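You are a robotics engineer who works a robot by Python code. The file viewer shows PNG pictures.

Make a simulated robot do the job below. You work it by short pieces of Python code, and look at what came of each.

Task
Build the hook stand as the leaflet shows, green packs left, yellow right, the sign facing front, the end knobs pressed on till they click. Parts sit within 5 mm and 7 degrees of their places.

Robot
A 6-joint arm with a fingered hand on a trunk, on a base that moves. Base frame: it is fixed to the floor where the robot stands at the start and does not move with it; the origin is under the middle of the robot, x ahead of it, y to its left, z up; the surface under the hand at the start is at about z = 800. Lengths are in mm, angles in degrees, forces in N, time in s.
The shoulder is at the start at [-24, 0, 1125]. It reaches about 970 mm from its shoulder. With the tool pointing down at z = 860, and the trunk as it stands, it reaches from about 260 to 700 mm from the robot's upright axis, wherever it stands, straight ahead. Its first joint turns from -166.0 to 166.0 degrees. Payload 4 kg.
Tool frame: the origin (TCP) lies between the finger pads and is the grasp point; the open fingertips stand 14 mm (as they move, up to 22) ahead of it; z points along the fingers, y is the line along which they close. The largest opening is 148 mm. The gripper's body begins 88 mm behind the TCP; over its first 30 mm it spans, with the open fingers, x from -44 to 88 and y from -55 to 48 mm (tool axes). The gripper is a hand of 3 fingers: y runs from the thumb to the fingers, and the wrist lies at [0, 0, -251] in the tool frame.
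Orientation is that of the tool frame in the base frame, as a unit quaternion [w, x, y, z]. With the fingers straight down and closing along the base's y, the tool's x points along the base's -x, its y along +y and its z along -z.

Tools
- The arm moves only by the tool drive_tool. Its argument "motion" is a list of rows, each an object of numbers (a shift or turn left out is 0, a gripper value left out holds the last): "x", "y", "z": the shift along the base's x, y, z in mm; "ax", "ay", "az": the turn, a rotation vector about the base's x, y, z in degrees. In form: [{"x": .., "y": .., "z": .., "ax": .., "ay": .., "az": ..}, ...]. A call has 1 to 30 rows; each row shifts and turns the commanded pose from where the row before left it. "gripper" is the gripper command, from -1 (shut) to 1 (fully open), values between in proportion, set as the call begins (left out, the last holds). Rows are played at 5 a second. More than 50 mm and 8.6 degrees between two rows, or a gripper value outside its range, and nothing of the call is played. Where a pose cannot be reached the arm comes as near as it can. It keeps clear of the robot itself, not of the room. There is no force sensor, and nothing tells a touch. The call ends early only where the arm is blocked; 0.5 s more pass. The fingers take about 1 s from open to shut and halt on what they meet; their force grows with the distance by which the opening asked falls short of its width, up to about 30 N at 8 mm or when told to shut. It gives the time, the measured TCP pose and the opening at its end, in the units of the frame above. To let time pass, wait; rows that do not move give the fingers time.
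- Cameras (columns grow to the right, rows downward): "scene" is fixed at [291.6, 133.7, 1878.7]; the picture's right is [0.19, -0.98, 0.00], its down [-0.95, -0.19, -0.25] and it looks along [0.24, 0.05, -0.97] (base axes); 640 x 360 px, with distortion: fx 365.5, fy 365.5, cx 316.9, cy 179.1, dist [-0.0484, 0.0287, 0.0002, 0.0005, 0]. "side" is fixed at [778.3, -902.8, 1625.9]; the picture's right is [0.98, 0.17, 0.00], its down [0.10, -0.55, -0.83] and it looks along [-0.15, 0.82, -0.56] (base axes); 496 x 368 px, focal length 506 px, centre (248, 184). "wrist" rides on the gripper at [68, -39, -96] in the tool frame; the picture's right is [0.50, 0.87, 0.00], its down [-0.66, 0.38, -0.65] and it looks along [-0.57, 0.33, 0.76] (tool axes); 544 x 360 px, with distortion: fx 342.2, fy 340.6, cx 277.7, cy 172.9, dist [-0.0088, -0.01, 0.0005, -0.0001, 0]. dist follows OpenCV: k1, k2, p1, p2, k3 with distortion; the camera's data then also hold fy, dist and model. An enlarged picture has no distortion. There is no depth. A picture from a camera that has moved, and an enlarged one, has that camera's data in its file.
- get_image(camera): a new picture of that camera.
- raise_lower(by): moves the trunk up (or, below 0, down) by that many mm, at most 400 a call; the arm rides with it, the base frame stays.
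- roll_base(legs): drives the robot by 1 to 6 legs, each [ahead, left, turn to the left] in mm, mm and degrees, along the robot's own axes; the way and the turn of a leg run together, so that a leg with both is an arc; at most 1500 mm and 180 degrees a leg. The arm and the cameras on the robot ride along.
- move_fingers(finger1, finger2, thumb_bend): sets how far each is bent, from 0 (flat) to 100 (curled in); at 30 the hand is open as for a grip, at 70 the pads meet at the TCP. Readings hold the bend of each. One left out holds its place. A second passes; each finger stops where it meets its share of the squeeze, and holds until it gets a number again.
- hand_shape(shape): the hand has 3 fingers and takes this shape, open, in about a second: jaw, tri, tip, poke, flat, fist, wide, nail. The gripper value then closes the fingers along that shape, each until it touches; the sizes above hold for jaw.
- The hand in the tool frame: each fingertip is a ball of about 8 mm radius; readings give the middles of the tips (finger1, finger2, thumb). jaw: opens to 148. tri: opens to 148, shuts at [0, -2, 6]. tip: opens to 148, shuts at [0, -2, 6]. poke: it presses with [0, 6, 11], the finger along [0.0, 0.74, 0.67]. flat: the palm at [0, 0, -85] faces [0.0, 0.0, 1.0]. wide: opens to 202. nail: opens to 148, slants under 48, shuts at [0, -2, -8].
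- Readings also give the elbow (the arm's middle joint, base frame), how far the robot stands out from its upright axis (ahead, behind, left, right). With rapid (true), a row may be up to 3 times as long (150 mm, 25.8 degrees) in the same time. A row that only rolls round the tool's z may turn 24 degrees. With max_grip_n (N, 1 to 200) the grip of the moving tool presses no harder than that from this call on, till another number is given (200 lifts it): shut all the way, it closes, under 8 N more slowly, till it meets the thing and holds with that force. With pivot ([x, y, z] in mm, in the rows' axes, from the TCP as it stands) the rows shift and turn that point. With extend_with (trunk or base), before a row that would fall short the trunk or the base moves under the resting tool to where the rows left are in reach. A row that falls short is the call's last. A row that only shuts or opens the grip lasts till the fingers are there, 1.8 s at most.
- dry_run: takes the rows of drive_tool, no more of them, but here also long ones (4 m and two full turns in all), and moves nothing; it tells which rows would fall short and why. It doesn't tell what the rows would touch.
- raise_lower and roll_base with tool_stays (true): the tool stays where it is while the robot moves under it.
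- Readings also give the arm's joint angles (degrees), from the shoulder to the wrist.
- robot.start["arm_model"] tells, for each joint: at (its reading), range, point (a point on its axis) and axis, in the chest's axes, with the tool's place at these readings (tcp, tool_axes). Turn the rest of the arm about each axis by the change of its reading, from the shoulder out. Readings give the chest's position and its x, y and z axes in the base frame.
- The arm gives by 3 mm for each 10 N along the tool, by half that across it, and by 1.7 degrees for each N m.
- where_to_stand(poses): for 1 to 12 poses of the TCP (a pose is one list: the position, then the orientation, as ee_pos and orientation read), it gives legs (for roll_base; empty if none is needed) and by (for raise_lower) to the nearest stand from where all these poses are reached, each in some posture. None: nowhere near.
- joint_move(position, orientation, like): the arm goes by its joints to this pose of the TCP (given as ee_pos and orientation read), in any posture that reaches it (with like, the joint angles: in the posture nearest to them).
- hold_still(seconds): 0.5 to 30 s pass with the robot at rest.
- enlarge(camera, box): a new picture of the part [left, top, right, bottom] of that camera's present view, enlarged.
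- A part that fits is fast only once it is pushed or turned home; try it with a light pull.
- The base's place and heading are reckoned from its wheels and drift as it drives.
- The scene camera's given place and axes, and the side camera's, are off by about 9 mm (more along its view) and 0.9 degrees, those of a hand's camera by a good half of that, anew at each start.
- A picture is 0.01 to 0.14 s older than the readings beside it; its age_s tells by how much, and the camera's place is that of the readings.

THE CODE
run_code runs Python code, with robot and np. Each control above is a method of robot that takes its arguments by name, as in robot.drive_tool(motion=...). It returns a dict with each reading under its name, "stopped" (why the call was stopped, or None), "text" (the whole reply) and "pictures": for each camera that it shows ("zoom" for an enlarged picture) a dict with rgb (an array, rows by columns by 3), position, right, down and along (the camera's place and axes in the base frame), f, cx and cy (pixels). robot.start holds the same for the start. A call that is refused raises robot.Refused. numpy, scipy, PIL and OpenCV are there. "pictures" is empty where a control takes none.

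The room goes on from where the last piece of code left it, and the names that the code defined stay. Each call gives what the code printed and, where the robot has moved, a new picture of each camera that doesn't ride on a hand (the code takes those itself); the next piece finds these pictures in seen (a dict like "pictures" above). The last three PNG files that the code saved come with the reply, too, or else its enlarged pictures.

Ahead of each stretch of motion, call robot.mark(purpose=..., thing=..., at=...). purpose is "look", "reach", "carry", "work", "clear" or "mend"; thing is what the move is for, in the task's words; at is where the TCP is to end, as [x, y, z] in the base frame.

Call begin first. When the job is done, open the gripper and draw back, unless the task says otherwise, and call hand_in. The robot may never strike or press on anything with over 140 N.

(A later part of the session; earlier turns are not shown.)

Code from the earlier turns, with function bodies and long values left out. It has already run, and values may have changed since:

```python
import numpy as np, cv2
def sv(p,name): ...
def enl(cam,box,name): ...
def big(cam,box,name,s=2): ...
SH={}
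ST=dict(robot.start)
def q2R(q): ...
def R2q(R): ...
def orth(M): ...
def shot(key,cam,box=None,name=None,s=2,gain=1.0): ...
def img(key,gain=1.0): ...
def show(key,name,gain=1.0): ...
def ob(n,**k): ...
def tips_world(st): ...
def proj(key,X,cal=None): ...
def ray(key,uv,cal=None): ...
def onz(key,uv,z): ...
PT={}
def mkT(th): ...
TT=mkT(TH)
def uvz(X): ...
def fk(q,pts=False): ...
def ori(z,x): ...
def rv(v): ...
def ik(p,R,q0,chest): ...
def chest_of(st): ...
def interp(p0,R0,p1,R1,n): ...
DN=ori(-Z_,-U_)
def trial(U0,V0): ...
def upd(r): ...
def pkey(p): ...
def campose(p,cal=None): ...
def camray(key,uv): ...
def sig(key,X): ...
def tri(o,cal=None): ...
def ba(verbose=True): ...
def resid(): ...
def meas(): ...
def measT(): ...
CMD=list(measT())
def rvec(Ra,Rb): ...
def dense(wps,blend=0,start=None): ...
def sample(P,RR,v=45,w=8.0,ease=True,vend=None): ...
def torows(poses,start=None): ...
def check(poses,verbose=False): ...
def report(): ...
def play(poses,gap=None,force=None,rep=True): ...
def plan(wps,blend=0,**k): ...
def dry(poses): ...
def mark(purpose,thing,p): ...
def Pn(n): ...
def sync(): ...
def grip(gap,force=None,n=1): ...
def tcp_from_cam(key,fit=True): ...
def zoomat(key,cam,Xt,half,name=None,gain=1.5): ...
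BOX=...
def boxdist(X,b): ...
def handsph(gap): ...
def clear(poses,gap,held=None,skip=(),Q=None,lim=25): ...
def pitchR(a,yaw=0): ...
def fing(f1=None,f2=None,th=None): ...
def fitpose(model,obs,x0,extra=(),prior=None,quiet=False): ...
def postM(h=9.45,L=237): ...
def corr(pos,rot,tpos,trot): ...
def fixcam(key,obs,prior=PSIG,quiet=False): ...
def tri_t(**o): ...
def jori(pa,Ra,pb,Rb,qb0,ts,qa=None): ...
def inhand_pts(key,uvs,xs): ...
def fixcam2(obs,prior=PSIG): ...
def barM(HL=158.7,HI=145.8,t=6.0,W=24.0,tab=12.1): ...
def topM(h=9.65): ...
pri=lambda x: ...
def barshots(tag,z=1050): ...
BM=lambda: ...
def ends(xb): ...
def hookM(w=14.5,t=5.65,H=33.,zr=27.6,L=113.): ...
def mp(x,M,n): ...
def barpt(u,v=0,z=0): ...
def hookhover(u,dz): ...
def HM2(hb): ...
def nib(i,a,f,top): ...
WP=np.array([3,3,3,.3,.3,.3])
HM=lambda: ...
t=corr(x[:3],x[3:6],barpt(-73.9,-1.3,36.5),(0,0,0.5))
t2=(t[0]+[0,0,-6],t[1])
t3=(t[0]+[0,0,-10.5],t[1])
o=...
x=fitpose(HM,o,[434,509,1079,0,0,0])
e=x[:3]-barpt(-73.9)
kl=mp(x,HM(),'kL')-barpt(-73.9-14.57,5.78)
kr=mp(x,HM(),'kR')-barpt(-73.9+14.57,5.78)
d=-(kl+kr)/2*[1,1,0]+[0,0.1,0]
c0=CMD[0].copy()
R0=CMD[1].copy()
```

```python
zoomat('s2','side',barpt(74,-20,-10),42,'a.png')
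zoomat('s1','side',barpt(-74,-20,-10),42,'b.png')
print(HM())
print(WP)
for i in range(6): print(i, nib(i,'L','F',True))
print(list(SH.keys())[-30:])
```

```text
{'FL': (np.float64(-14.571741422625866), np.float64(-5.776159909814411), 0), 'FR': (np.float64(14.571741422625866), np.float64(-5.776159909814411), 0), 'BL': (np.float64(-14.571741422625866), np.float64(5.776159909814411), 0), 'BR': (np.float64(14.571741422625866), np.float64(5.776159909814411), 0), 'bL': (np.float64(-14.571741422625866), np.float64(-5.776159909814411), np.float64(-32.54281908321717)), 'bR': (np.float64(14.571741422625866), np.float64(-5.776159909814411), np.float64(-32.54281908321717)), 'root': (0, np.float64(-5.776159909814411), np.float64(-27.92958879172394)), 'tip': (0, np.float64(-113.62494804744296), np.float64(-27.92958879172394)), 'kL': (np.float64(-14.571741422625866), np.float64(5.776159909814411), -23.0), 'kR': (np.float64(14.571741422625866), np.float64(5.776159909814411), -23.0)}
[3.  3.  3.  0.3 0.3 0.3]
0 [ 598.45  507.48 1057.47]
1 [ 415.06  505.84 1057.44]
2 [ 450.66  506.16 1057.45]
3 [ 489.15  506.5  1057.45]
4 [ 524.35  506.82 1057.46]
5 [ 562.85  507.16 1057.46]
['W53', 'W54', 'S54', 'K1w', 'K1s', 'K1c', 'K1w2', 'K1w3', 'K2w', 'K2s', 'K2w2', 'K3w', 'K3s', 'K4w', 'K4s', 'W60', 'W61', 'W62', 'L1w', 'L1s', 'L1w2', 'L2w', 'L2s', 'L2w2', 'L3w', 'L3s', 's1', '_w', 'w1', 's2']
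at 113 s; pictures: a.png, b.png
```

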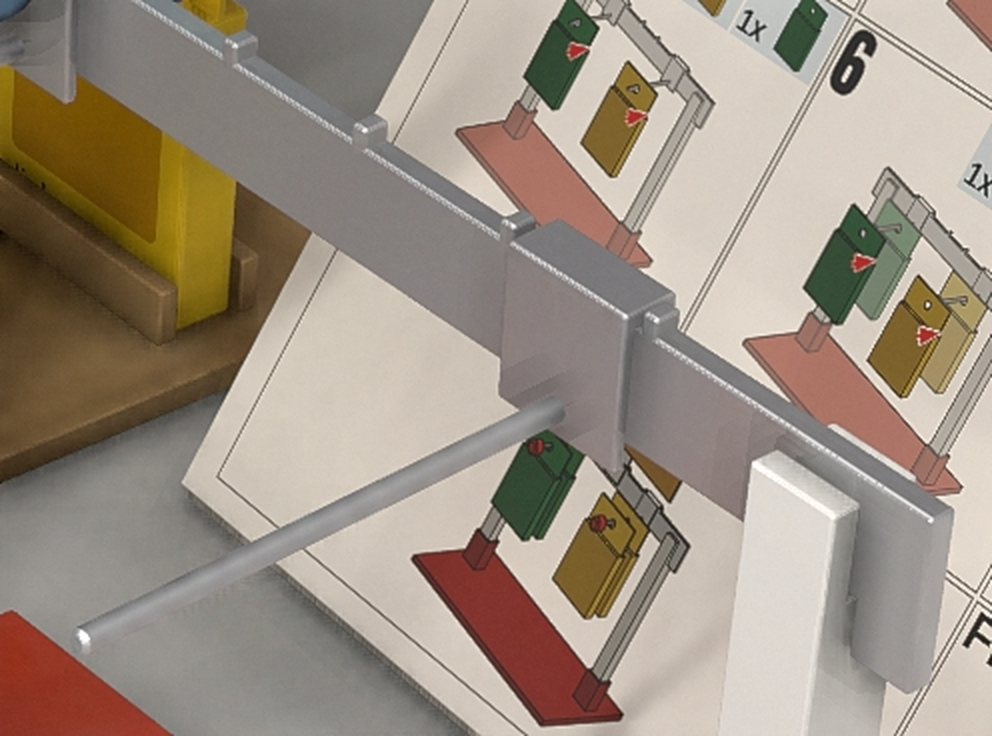

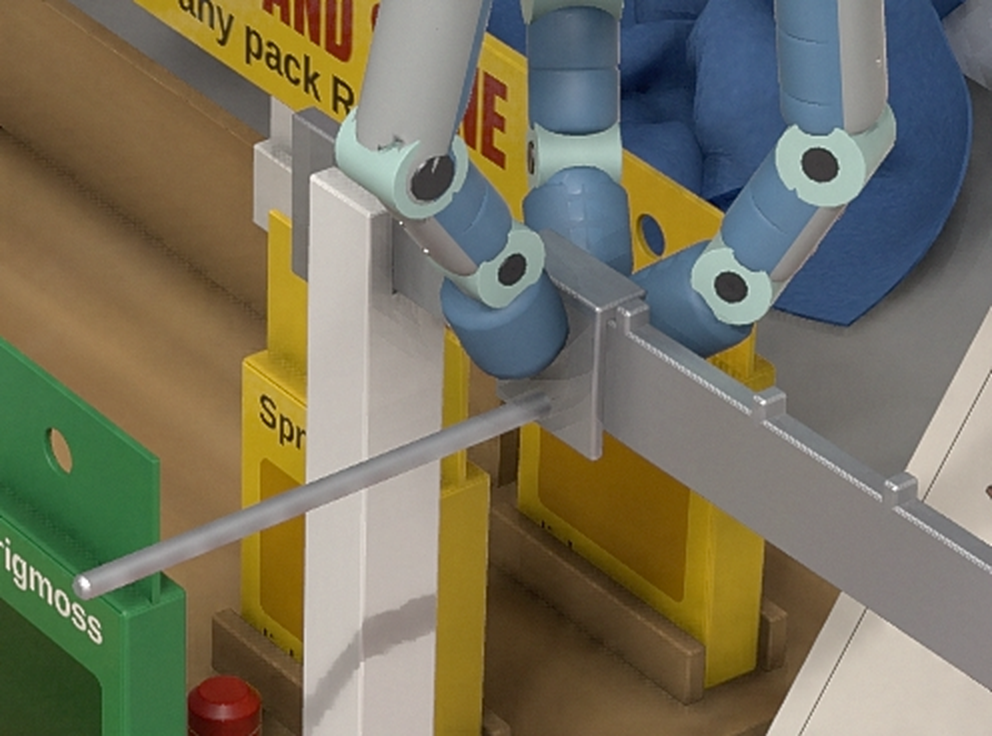

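```python
BOX['hookL']=((418,393,1015),(451,516,1056))
print({n:Pn(n).round(1) for n in PT if n[:2] in('G1','G2','Y1','Y2')})
RP=rv((0,0,-0.6))@DN
c0=CMD[0].copy()
g1=np.array([242.7+24,434.6+1.5,962.])
ps=plan([(c0,CMD[1]),(c0+[0,0,42],CMD[1]),(np.array([300,455,1096.]),RP),(g1+[0,0,50],RP),(g1,RP)],blend=30,vend=[0.55,0.25,0.08])
Q=check(ps); clear(ps,46,Q=Q); print(np.array([p for p,R in ps]).round(0)); dry(ps)
```

```text
{'G1TL': array([204.5, 436. , 932.4]), 'G1TR': array([279.9, 435.3, 932.7]), 'G1h': array([242.6, 434.4, 916.2]), 'G2TL': array([205.2, 521. , 932.3]), 'G2TR': array([280.6, 519.9, 932.6]), 'G2h': array([243.2, 519.2, 916.2]), 'Y1TL': array([206.2, 605.5, 932.6]), 'Y1TR': array([281.4, 604.6, 932.9]), 'Y1h': array([243.8, 604.1, 916.2]), 'Y2TL': array([207.1, 689.9, 932.6]), 'Y2TR': array([282.3, 689.2, 932.9]), 'Y2h': array([244.8, 688.4, 916.5])}
rows 10 ik err 0.0 end q [-25.  14.   0. 122.  -5.  38. -16.] max dq [3. 5. 0. 9. 1. 7. 4.] min|q6| 38.0
clearance (mm,row) {('hand', 'postL'): (23, 0), ('hand', 'xbar'): (9, 0), ('hand', 'hookL'): (3, 0), ('hand', 'G1'): (16, 9)}
[[ 435.  513. 1073.]
 [ 406.  501. 1096.]
 [ 367.  484. 1096.]
 [ 328.  467. 1096.]
 [ 294.  452. 1078.]
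 [ 278.  442. 1040.]
 [ 268.  437.  999.]
 [ 267.  436.  976.]
 [ 267.  436.  965.]
 [ 267.  436.  962.]]
every row is in reach
fingertips at the last pose, as now bent (base frame): [[491.0, 145.0, 956.0], [506.0, 131.0, 957.0], [483.0, 121.0, 956.0]]
at 113 s; pictures: scene, side
```

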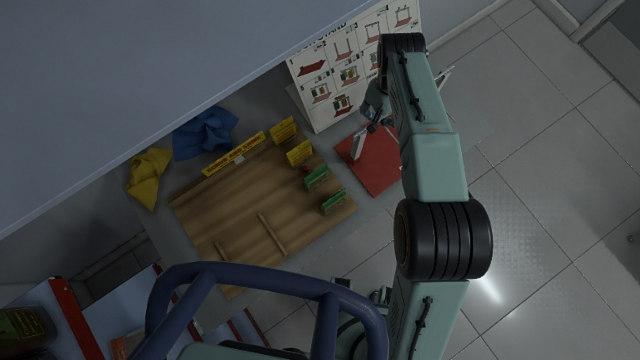

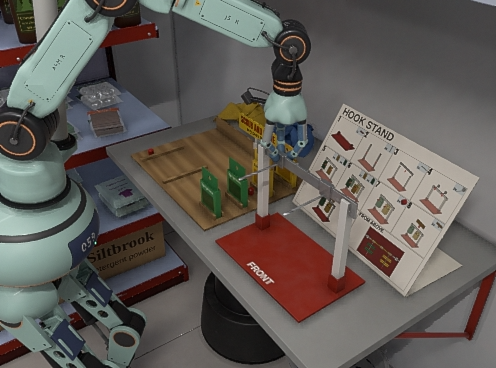

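```python
c0=CMD[0].copy(); R0=CMD[1].copy()
g1=np.array([266.3,436.4,960.])
ps=[(c0+[0,0,12],R0),(c0+[0,0,36],R0)]+plan([(c0+[0,0,36],R0),(np.array([425,509,1100.]),R0),(np.array([300,455,1098.]),RP),(g1+[0,0,50],RP),(g1,RP)],blend=30,vend=[0.55,0.25,0.08])
Q=check(ps); clear(ps,46,Q=Q)
mark('clear','second hook',c0+[0,0,36]); grip(46)
mark('reach','first green pack',g1); play(ps)
zoomat('P1w','wrist',(250,435,920),130,'a.png')
zoomat('P1s','side',(250,435,930),42,'b.png')
zoomat('hs','side',(508,450,1030),80,'c.png')
```

```text
rows 12 ik err 0.0 end q [-25.  14.   0. 122.  -5.  37. -16.] max dq [4. 6. 0. 9. 1. 7. 4.] min|q6| 37.0
clearance (mm,row) {('hand', 'postL'): (19, 0), ('hand', 'xbar'): (6, 0), ('hand', 'hookL'): (-4, 0), ('hand', 'G1'): (14, 11)}
t 113.4 stopped None TCP [ 434.61  513.71 1053.7 ] err [-0.29  0.21 -0.32] rot err [-0.1  -0.31 -0.14] gap 19.6 tips [[13.7, 8.9, 6.3], [-12.4, 8.6, 5.4], [0.4, -18.5, 5.4]] q [-11.9, 25.7, 0.0, 82.4, -1.7, 66.3, -34.3]
t 116.3 stopped None TCP [264.98 434.75 957.8 ] err [-1.32 -1.65 -2.2 ] rot err [-0.11 -0.04  0.04] gap 46.6 tips [[27.7, 15.8, 5.6], [-27.4, 14.2, 4.5], [-0.2, -30.5, 5.6]] q [-25.6, 13.9, 0.0, 122.2, -5.5, 37.2, -16.1]
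at 116 s; pictures: scene, side, a.png, b.png, c.png
```

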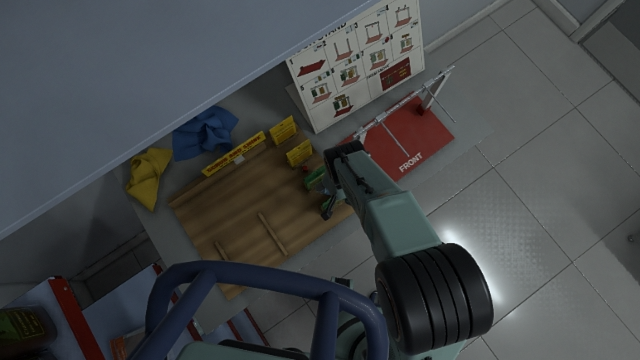

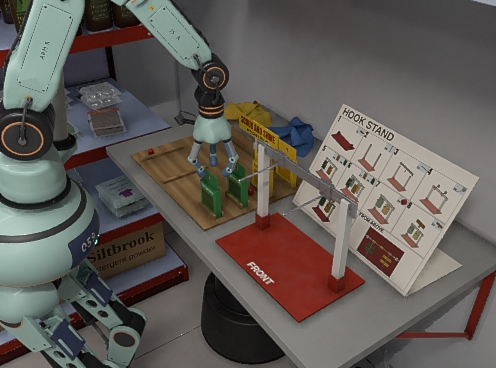

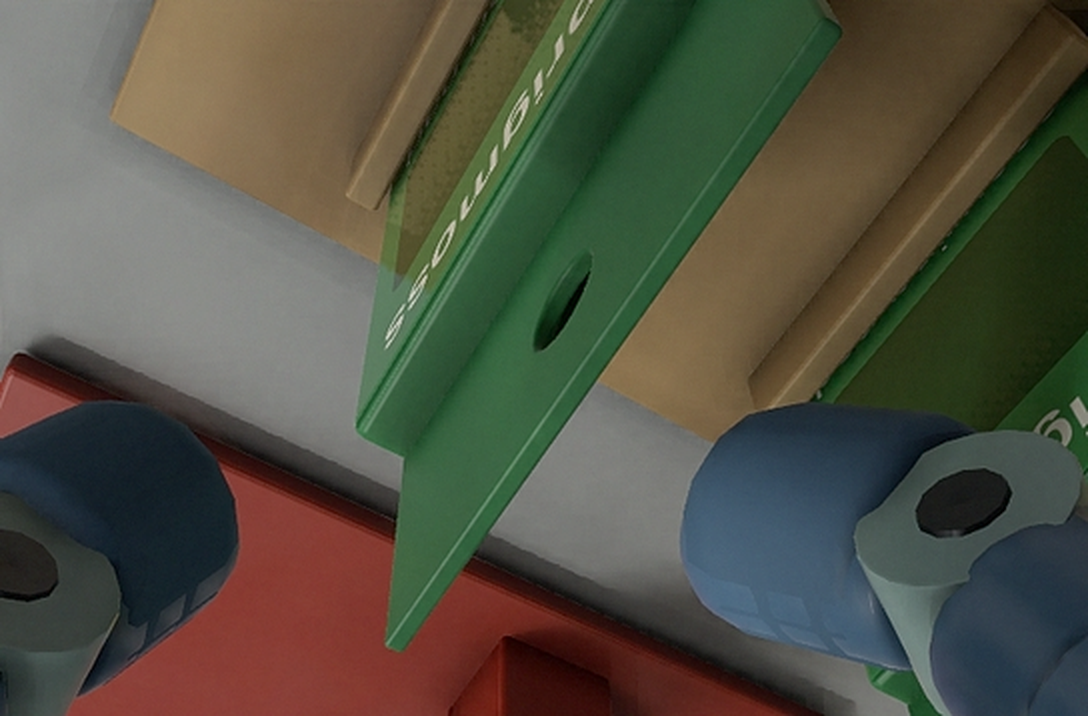

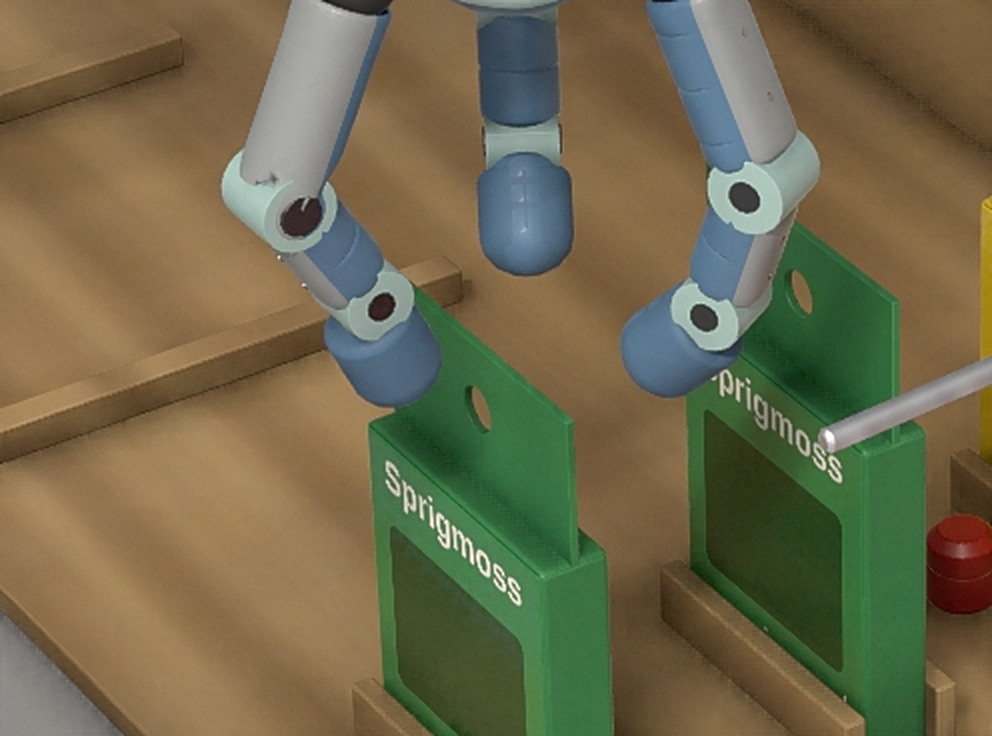

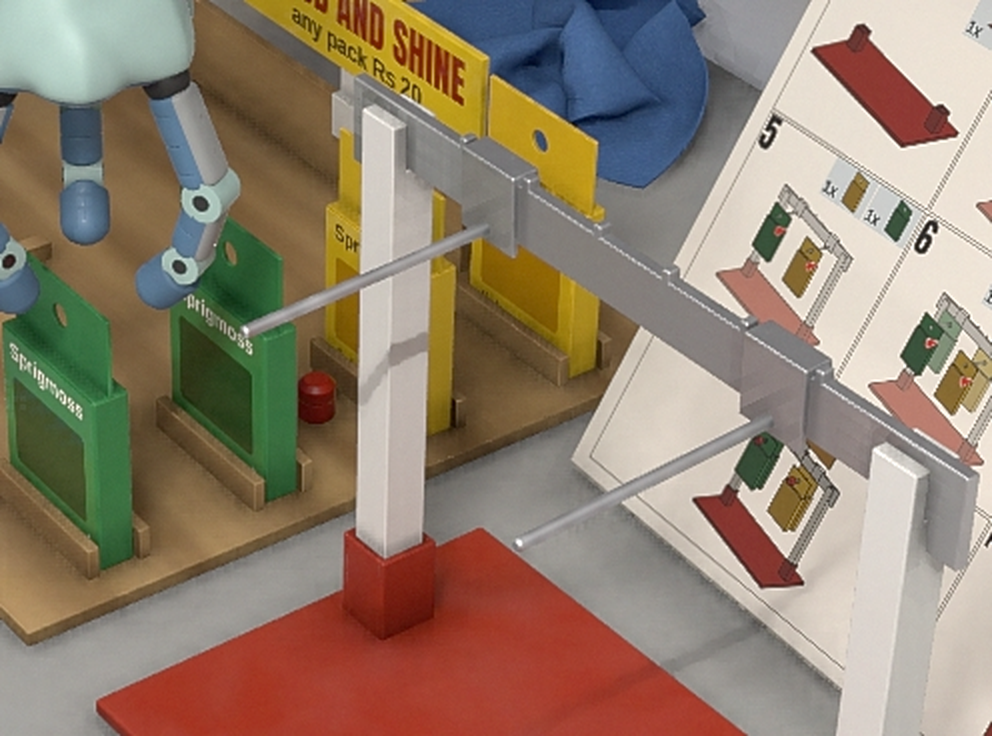

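```python
zoomat('TLs','side',barpt(-74,-55,-20),42,'a.png')
zoomat('TLc','scene',barpt(-74,-55,-20),54,'b.png',gain=2)
zoomat('TRc','scene',barpt(74,-55,-20),54,'c.png',gain=2)
zoomat('TRs','side',barpt(74,-55,-20),42,None)
for n in ('G1TL','G1TR','G1h'): print(n,proj('P1w',TT@Pn(n)),proj('P1s',TT@Pn(n)))
```

```text
G1TL [852.9   -3.98] [391.05 268.11]
G1TR [408.69 629.64] [570.7 419.9]
G1h [575.33 283.11] [477.95 408.01]
at 116 s; pictures: a.png, b.png, c.png
```

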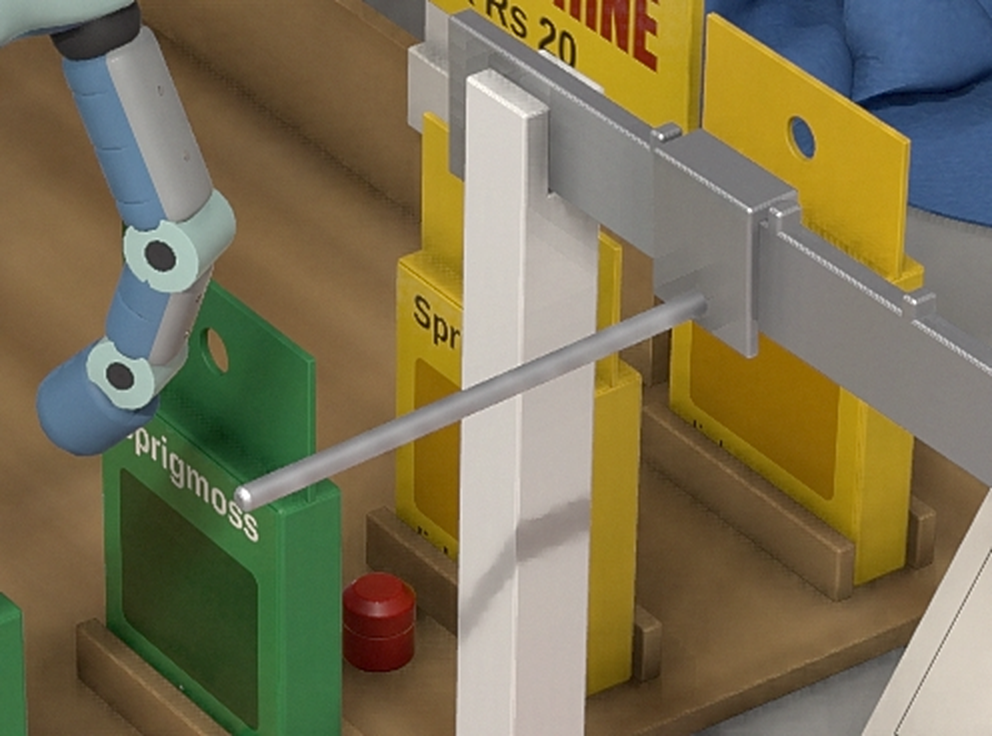

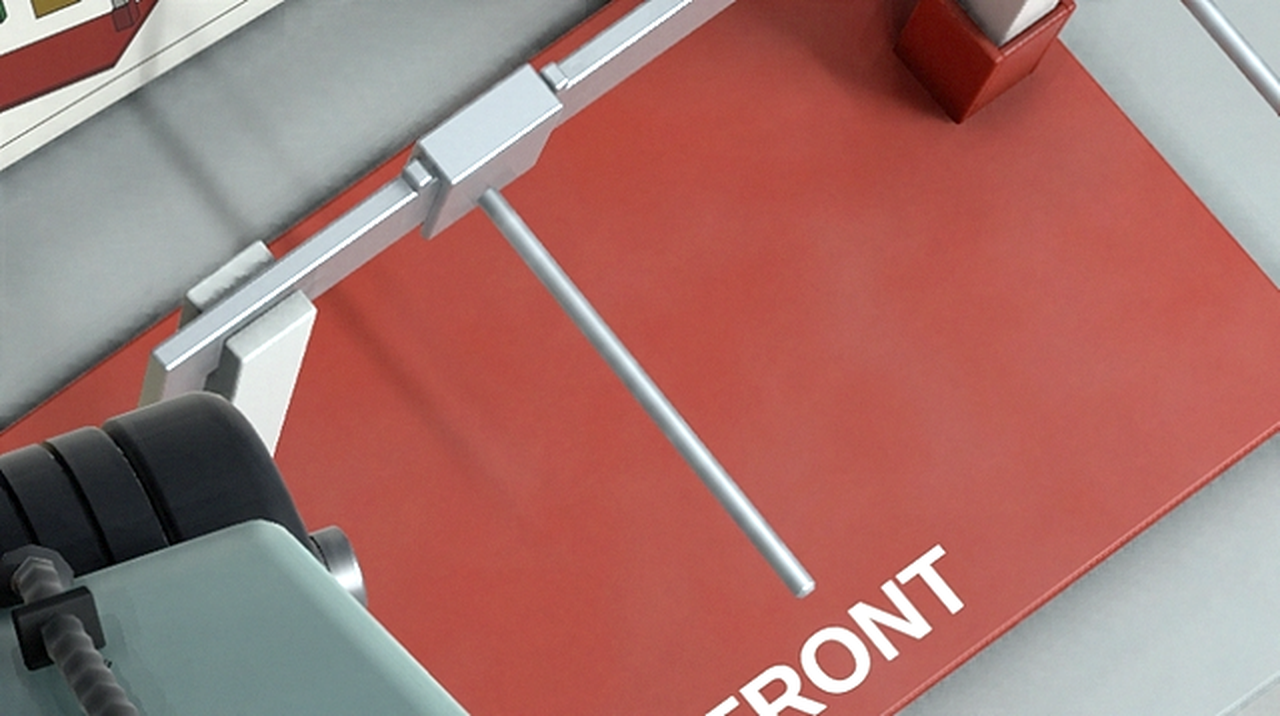

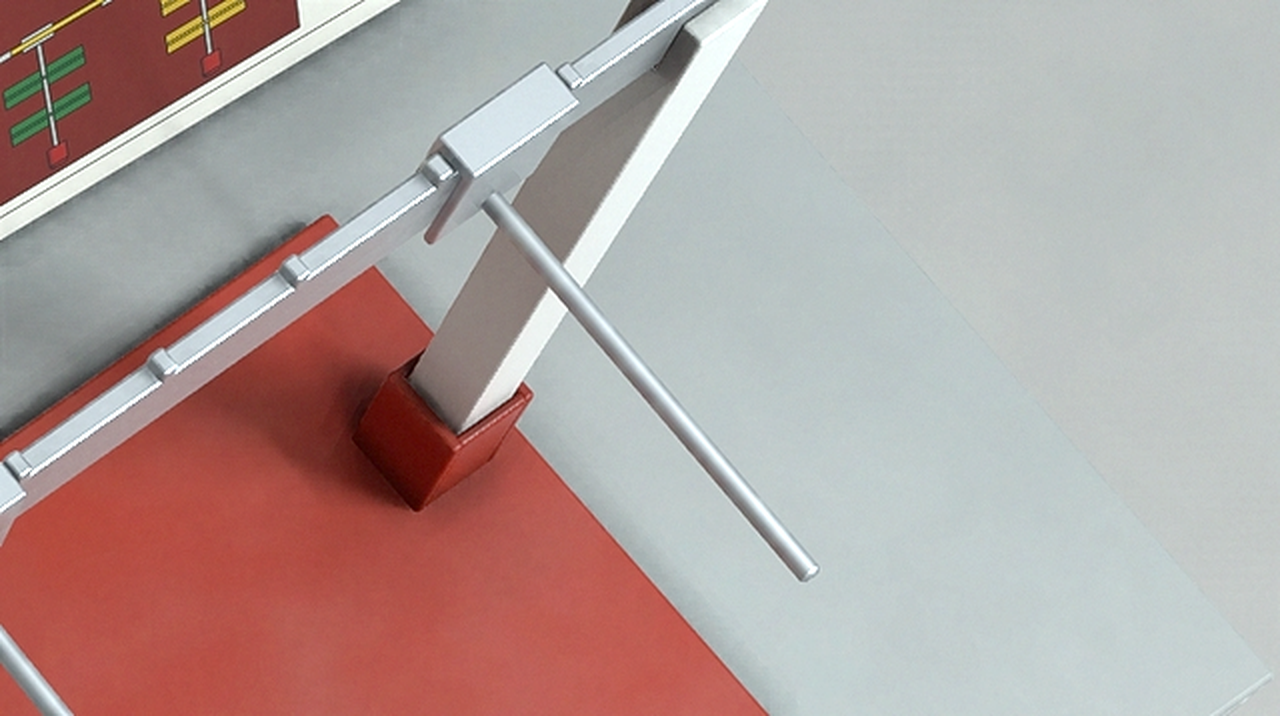

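```python
show('TRs','a.png',gain=1.5)
print('L tip',tri_t(TLs=(243,497),TLc=(806,589)),'root',tri_t(TLs=(699,303),TLc=(484,194)))
print('R tip',tri_t(TRs=(82,637),TRc=(810,573)),'root',tri_t(TRs=(558,409),TRc=(489,199)))
print('L FR',tri_t(TLs=(753,212),TLc=(562,106)),'FL',tri_t(TLs=(655,151),TLc=(447,180)))
print('R FR',tri_t(TRs=(627,318),TRc=(578,101)),'FL',tri_t(TRs=(508,244),TRc=(470,173)))
t=fixcam2([('P1w',Pn('G1TR'),(396,646)),('P1w',Pn('G1h'),(562,302)),('P1w',Pn('G1TL'),(838,31))],prior=WP)
```

```text
L tip (array([ 434.75,  395.8 , 1026.03]), array([0.32, 0.43])) root (array([ 433.65,  503.35, 1029.36]), array([0.17, 0.22]))
R tip (array([ 580.42,  379.62, 1012.45]), array([10.76, 20.78])) root (array([ 578.57,  487.79, 1014.63]), array([12.27, 21.68]))
L FR (array([ 448.55,  502.92, 1056.88]), array([0.51, 0.65])) FL (array([ 419.16,  503.26, 1056.44]), array([0.18, 0.21]))
R FR (array([ 593.04,  487.8 , 1042.64]), array([12.  , 21.45])) FL (array([ 563.75,  487.68, 1042.19]), array([13.19, 22.18]))
camfix [ 0.83 -2.1  -1.1  -0.09  0.21 -0.23] [[-0.6, -0.1], [-0.9, -2.0], [1.8, 3.2]]
TCP fit [263.45 434.94 958.4 ] fit-CMD [-2.85 -1.46 -1.6 ]
at 116 s; pictures: a.png
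```

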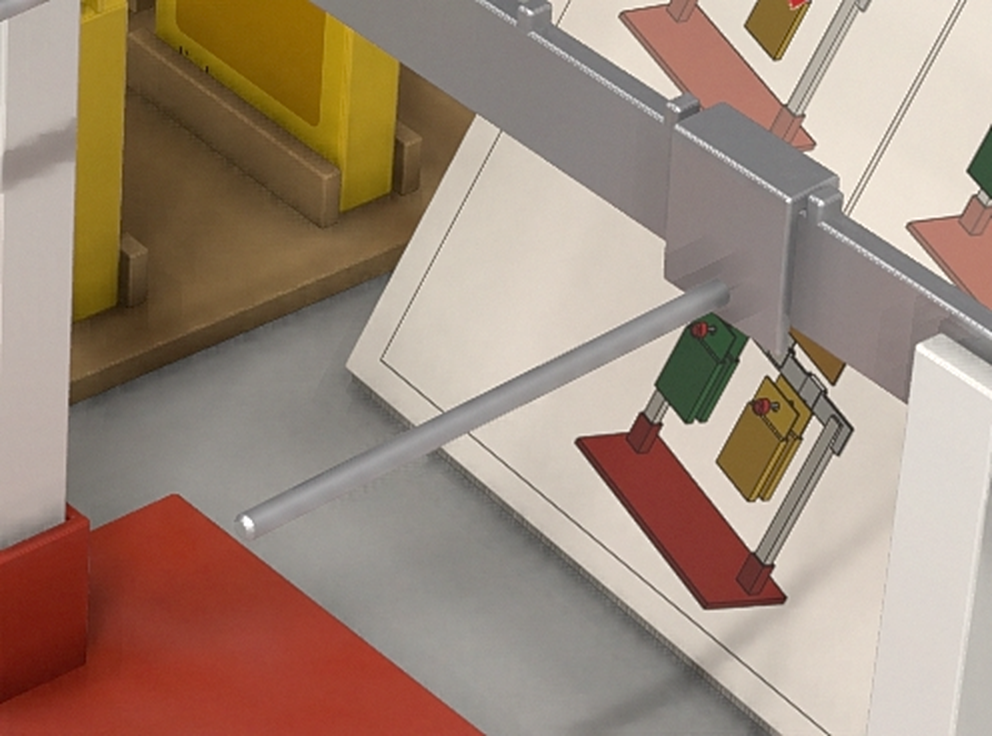

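```python
print('R tip',tri_t(TRs=(246,523),TRc=(810,573)),'root',tri_t(TRs=(724,294),TRc=(489,199)))
print('R FR',tri_t(TRs=(793,205),TRc=(578,101)),'FL',tri_t(TRs=(674,128),TRc=(470,173)))
TIPL=tri_t(TLs=(243,497),TLc=(806,589))[0]; ROOTL=tri_t(TLs=(699,303),TLc=(484,194))[0]
TIPR=tri_t(TRs=(246,523),TRc=(810,573))[0]; ROOTR=tri_t(TRs=(724,294),TRc=(489,199))[0]
g=np.array([268.8,437.6,933.4])
mark('reach','first green pack',g)
play([(np.array([268.4,437.4,948]),RP),(g+[0,0,4],RP),(g,RP)])
fing(70,70,72)
zoomat('P1w','wrist',(250,435,920),130,'a.png')
zoomat('P1s','side',(250,435,930),42,'b.png')
```

```text
R tip (array([ 584.69,  397.39, 1026.17]), array([0.3 , 0.58])) root (array([ 584.26,  504.85, 1029.11]), array([0.33, 0.57]))
R FR (array([ 598.9 ,  504.4 , 1056.35]), array([0.15, 0.27])) FL (array([ 569.31,  504.34, 1056.42]), array([0.23, 0.38]))
t 117.2 stopped None TCP [269.41 436.9  932.8 ] err [ 0.61 -0.7  -0.6 ] rot err [-0.11 -0.04  0.04] gap 46.6 tips [[27.7, 15.8, 5.6], [-27.4, 14.2, 4.5], [-0.2, -30.5, 5.6]] q [-25.1, 17.2, 0.0, 122.6, -5.9, 33.5, -16.2]
t 118.5 stopped None TCP [269.34 436.84 932.8 ] err [ 0.54 -0.76 -0.6 ] rot err [-0.11 -0.04  0.04] gap 4.4 tips [[11.9, 8.0, 8.5], [-11.4, 7.9, 8.9], [-0.5, -6.8, 5.2]] q [-25.1, 17.2, 0.0, 122.6, -5.9, 33.5, -16.1]
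bend [66.0, 66.0, 69.0]
at 118 s; pictures: scene, side, a.png, b.png
```

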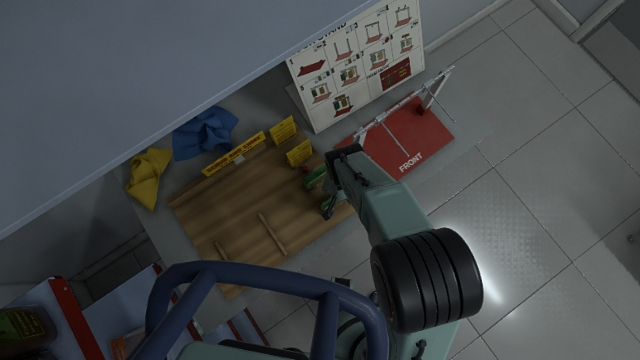

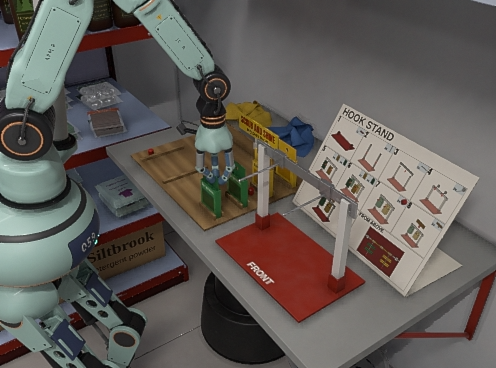

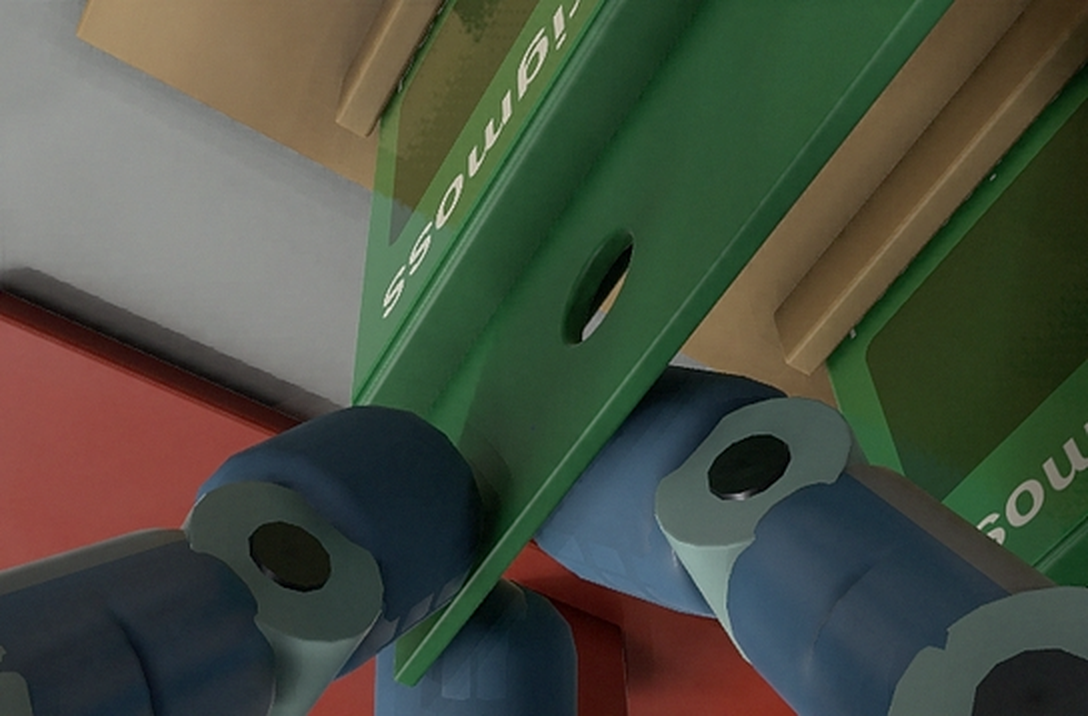

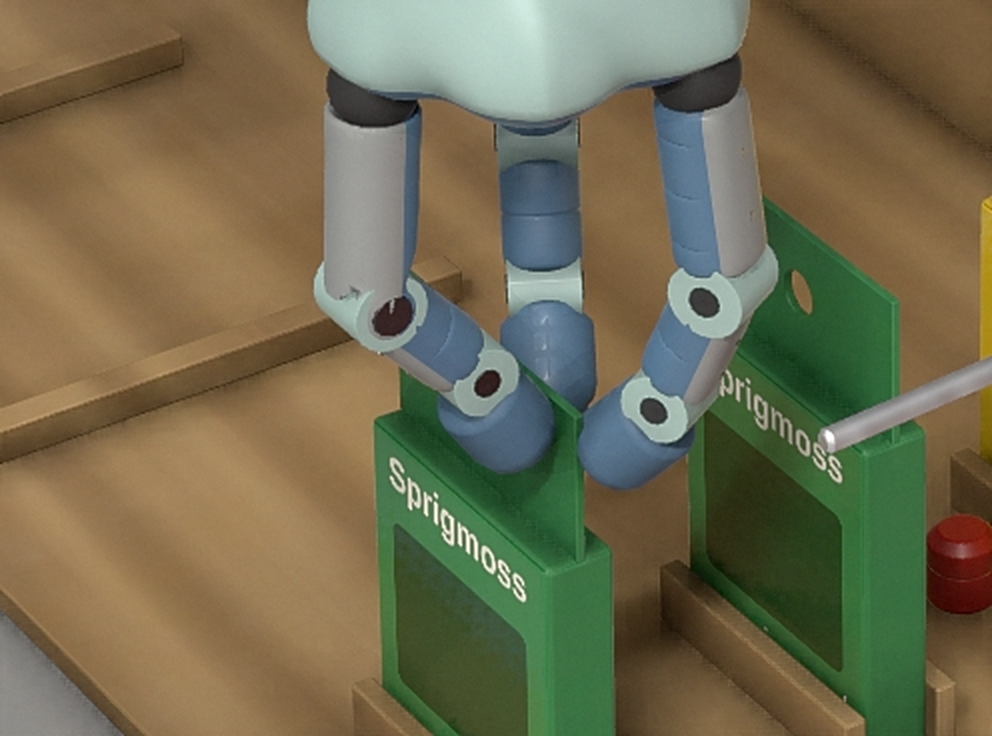

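```python
r=upd(robot.hold_still(seconds=0.5)); report(); print(ST['bend'])
zoomat('P1w','wrist',(255,435,925),130,'a.png')
zoomat('P1c','scene',(255,435,925),40,'b.png',gain=2)
print(tri_t(P1s=(579,413),P1w=(405,682)))
```

```text
t 119.0 stopped None TCP [269.41 436.9  932.9 ] err [ 0.61 -0.7  -0.5 ] rot err [-0.11 -0.04  0.04] gap 2.8 tips [[11.2, 8.9, 7.8], [-10.9, 8.2, 8.1], [0.3, -4.7, 4.7]] q [-25.1, 17.2, 0.0, 122.6, -5.9, 33.5, -16.2]
[66.0, 66.0, 70.0]
(array([284.9 , 436.92, 938.51]), array([2.67, 0.51]))
at 119 s; pictures: scene, side, a.png, b.png
```

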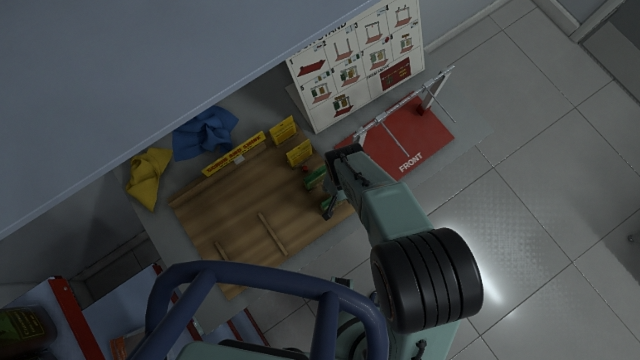

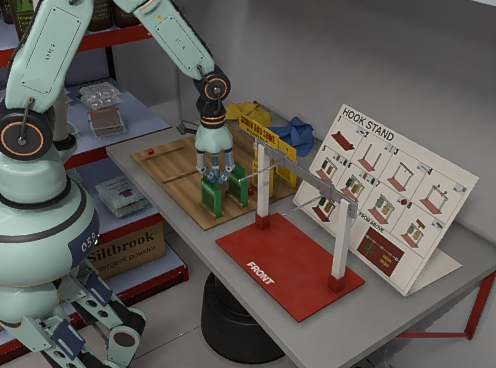

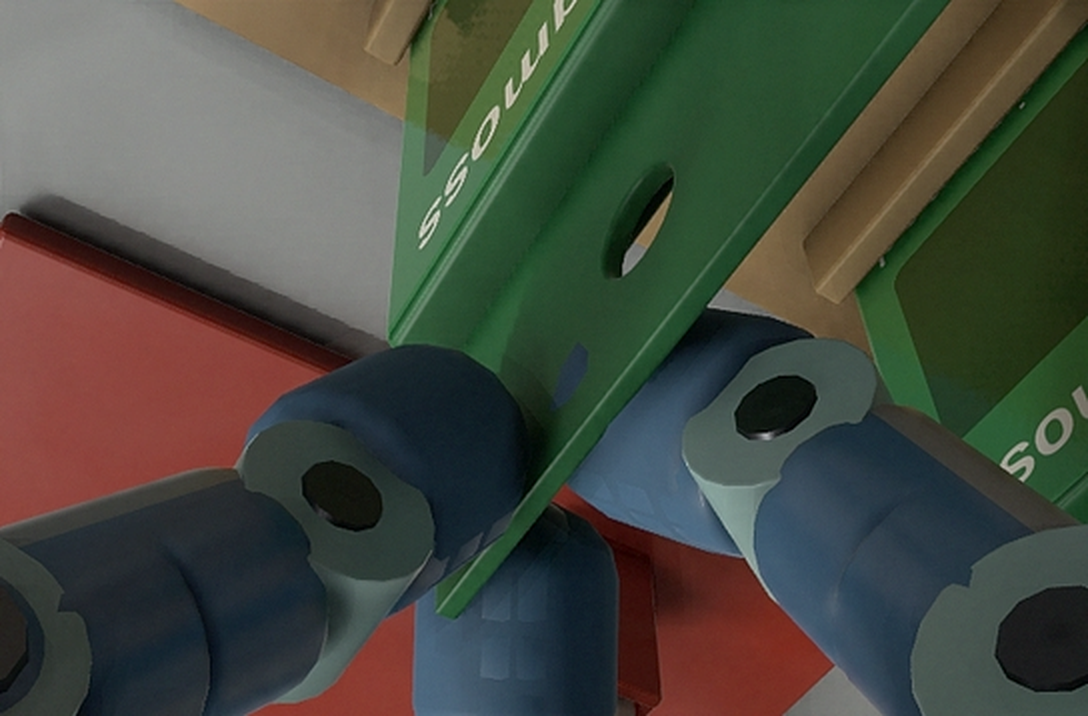

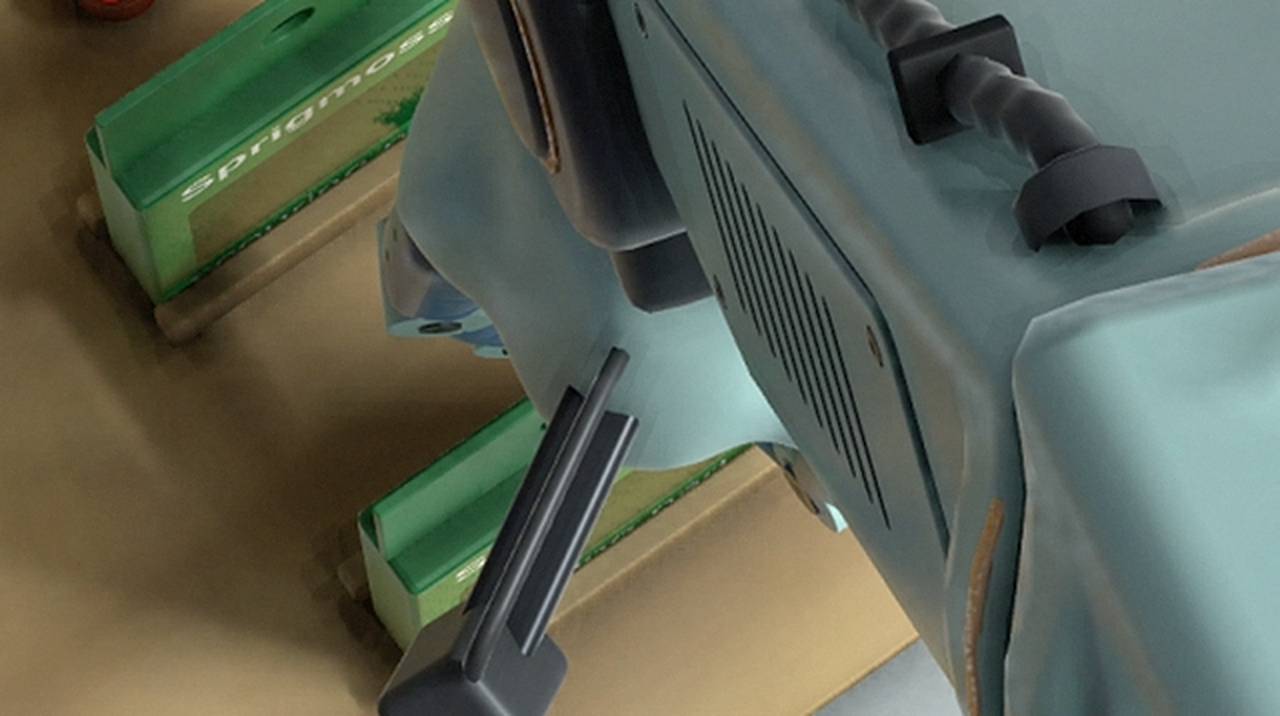

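```python
c0=CMD[0].copy()
mark('carry','first green pack',TIPL+[24,-20,16])
play([(c0+[0,0,z],RP) for z in (3,8,15,24,32,36)])
zoomat('P2w','wrist',(255,435,961),130,'a.png')
zoomat('P2s','side',(245,435,915),60,'b.png')
```

```text
t 120.7 stopped None TCP [268.48 439.05 971.5 ] err [-0.32  1.45  2.1 ] rot err [-0.11 -0.04  0.04] gap 3.1 tips [[11.2, 8.9, 7.8], [-10.7, 8.9, 9.6], [0.2, -4.0, 3.5]] q [-25.5, 12.7, 0.0, 121.1, -5.2, 39.4, -16.7]
at 121 s; pictures: scene, side, a.png, b.png
```

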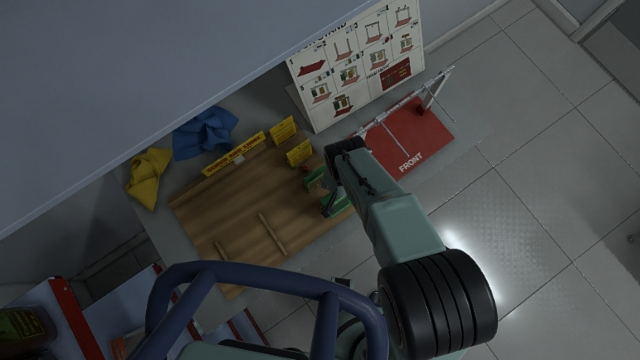

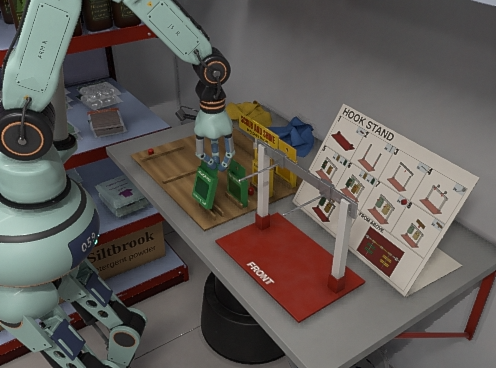

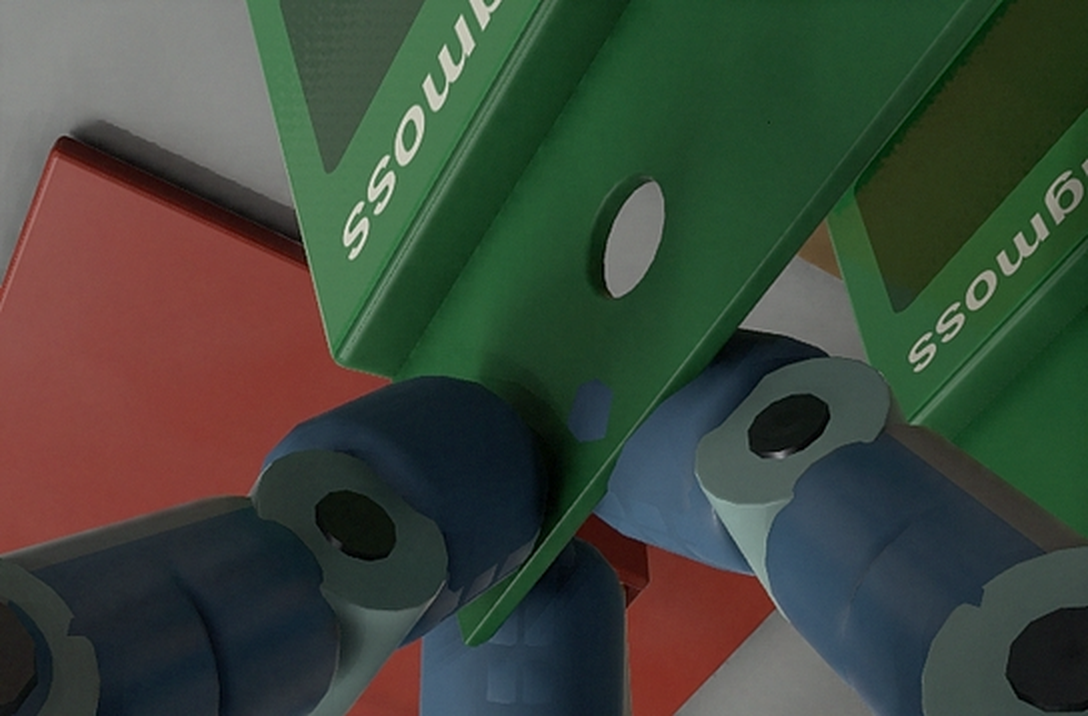

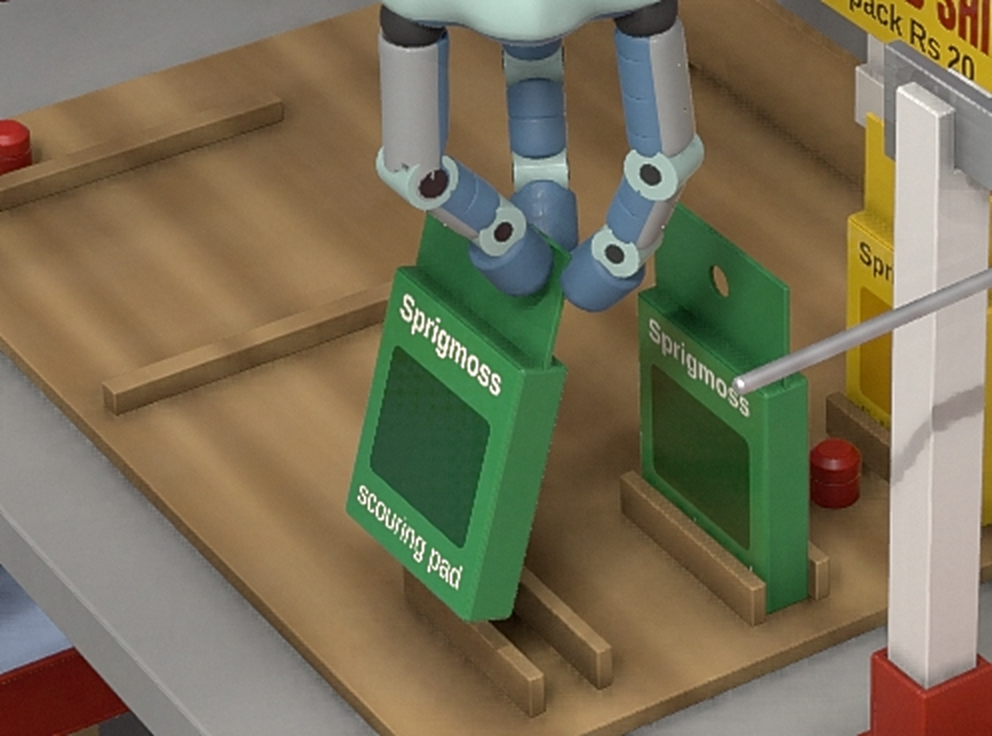

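```python
def PM(t=17.0,bt=-23.0,bb=-108.0,w=37.7):
    # origin: hole centre on the card's mid-plane
    return {'TLf':(-w,-1.1,16.3),'TRf':(w,-1.1,16.3),'TRb':(w,1.1,16.3),'TR':(w,0,16.3),'TL':(-w,0,16.3),'hf':(0,-1.1,0),'h':(0,0,0),
     'ftl':(-w,-t/2,bt),'ftr':(w,-t/2,bt),'btr':(w,t/2,bt),'fbl':(-w,-t/2,bb),'fbr':(w,-t/2,bb),'bbr':(w,t/2,bb),'cr':(w,-1.1,bt)}
obs=[('P2s','ftl',(398,267)),('P2s','ftr',(526,374)),('P2s','btr',(566,371)),('P2s','fbl',(346,513)),('P2s','fbr',(473,622)),('P2s','bbr',(511,615)),('P2s','TR',(569,254)),
 ('P2w','TRf',(467,645)),('P2w','hf',(627,237)),('P2w','ftr',(336,361))]
x=fitpose(PM,obs,[243,432,953,-18,0,0],extra=[17,-23,-108])
print('side only'); x2=fitpose(lambda:PM(*x[6:]),obs[:7],x[:6])
print('G2'); x3=fitpose(PM,[('P2s','ftl',(639,291)),('P2s','ftr',(769,394)),('P2s','btr',(807,377)),('P2s','TR',(788,288)),('P2s','hf',(719,280))],[243.2,520.3,916.2,0,0,-0.6],extra=[17,-23],prior=lambda x:(x[:6]-[243.2,520.3,916.2,0,0,-0.7])/[.5,.5,.5,.3,.3,.3])
```

```text
pos [242.99 437.44 955.71] rot [-16.9   -1.18  -0.03] extra [  14.92  -22.46 -107.42] sd [0.15 0.15 0.23 0.22 0.24 0.24 0.34 0.26 0.46]
[('P2s', 'ftl', [0.0, -2.0]), ('P2s', 'ftr', [-1.0, 1.0]), ('P2s', 'btr', [-1.0, 1.0]), ('P2s', 'fbl', [-1.0, 2.0]), ('P2s', 'fbr', [2.0, 0.0]), ('P2s', 'bbr', [-0.0, -2.0]), ('P2s', 'TR', [-4.0, 0.0]), ('P2w', 'TRf', [1.0, -2.0]), ('P2w', 'hf', [0.0, 3.0]), ('P2w', 'ftr', [-1.0, 0.0])]
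side only
pos [242.76 436.82 955.75] rot [-16.35  -1.1    0.1 ] extra [] sd [4.47 2.61 3.46 0.36 0.33 0.42]
[('P2s', 'ftl', [2.0, -2.0]), ('P2s', 'ftr', [1.0, 1.0]), ('P2s', 'btr', [0.0, 1.0]), ('P2s', 'fbl', [-2.0, 2.0]), ('P2s', 'fbr', [1.0, 0.0]), ('P2s', 'bbr', [-1.0, -2.0]), ('P2s', 'TR', [-2.0, -0.0])]
G2
pos [243.18 520.3  916.19] rot [ 0.03 -0.13 -0.61] extra [ 15.09 -20.5 ] sd [0.38 0.3  0.35 0.28 0.25 0.25 0.6  0.45]
[('P2s', 'ftl', [-0.0, 1.0]), ('P2s', 'ftr', [0.0, 0.0]), ('P2s', 'btr', [-1.0, -2.0]), ('P2s', 'TR', [0.0, 1.0]), ('P2s', 'hf', [0.0, -1.0])]
at 121 s; pictures: none, as the robot has not moved
```

```python
PKX=x[6:].copy(); PMf=lambda:PM(15.0,-22.0,-107.4)
p,R=measT(); print('hole in tool',R.T@(x[:3]-p), 'cam-based',(lambda a:a[1].T@(x[:3]-a[0]))(tcp_from_cam('P2w')))
def packsph(x):
    p,R=measT(); S=[]
    for u in (-32,-16,0,16,32):
        for z in (10,-10,-30,-55,-80,-101):
            S.append(np.r_[R.T@(x[:3]+rv(x[3:6])@np.array([u,0,z])-p),8 if z<-20 else 6])
    return np.array(S)
HELD=packsph(x)
BOX.pop('G1',None); BOX['holdG1']=((200,420,808),(285,450,828))
BOX['hookL']=((418,502,1022),(451,516,1057)); BOX['rodL']=((431,395,1023),(437.5,503,1032))
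BOX['hookR']=((568,503,1022),(600,517,1057)); BOX['rodR']=((581.5,397,1023),(587.5,504,1032))
ph,Rh=corr(x[:3],x[3:6],TIPL+[0,-12,-0.3],(0.5,0,0.5)); print(ph,rvec(DN,Rh))
c0=CMD[0].copy()
ps=plan([(c0,CMD[1]),(np.array([275,425,995.]),CMD[1]),(np.array([340,362,1036.]),Rh),(np.array([ph[0],360,ph[2]]),Rh),(ph,Rh)],blend=22,v=36,w=6,vend=[0.45,0.2,0.07])
Q=check(ps); clear(ps,4,held=HELD,Q=Q); print(np.array([p for p,R in ps]).round(0)); dry(ps)
```

```text
hole in tool [25.49 -1.83 15.77] cam-based [25.68 -0.96 14.62]
[ 460.91  379.48 1038.66] [17.38  1.35 -0.07]
rows 11 ik err 0.0 end q [  9.   9.   0. 114.  24.  43. -72.] max dq [ 7.  5.  0.  5. 10.  3. 15.] min|q6| 34.0
clearance (mm,row) {('hand', 'rodL'): (8, 10), ('held', 'rodL'): (7, 10)}
[[ 272.  431.  982.]
 [ 287.  413. 1003.]
 [ 307.  394. 1015.]
 [ 327.  374. 1028.]
 [ 355.  362. 1036.]
 [ 387.  361. 1037.]
 [ 419.  361. 1038.]
 [ 450.  363. 1038.]
 [ 461.  371. 1039.]
 [ 461.  377. 1039.]
 [ 461.  379. 1039.]]
every row is in reach
fingertips at the last pose, as now bent (base frame): [[595.0, -27.0, 1034.0], [611.0, -42.0, 1032.0], [593.0, -45.0, 1033.0]]
at 121 s; pictures: scene, side
```

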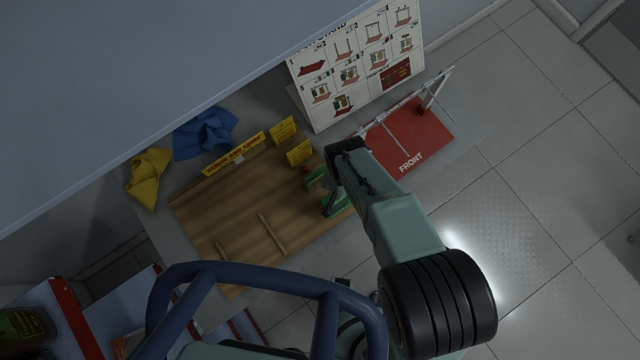

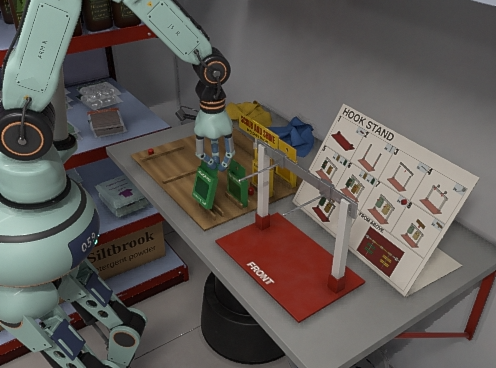

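```python
mark('carry','first green pack',ph); play(ps)
zoomat('P3w','wrist',TIPL+[5,-8,0],130,'a.png')
zoomat('P3s','side',TIPL+[0,-10,-35],60,'b.png')
zoomat('P3c','scene',TIPL+[0,30,0],54,'c.png',gain=2)
```

```text
t 123.3 stopped None TCP [ 460.33  379.54 1039.4 ] err [-0.58  0.06  0.74] rot err [-0.27 -0.17 -0.15] gap 3.2 tips [[12.3, 9.0, 7.3], [-12.0, 8.3, 9.6], [0.2, -4.0, 3.5]] q [8.8, 8.9, 0.0, 114.0, 23.5, 43.0, -71.4]
at 123 s; pictures: scene, side, a.png, b.png, c.png
```

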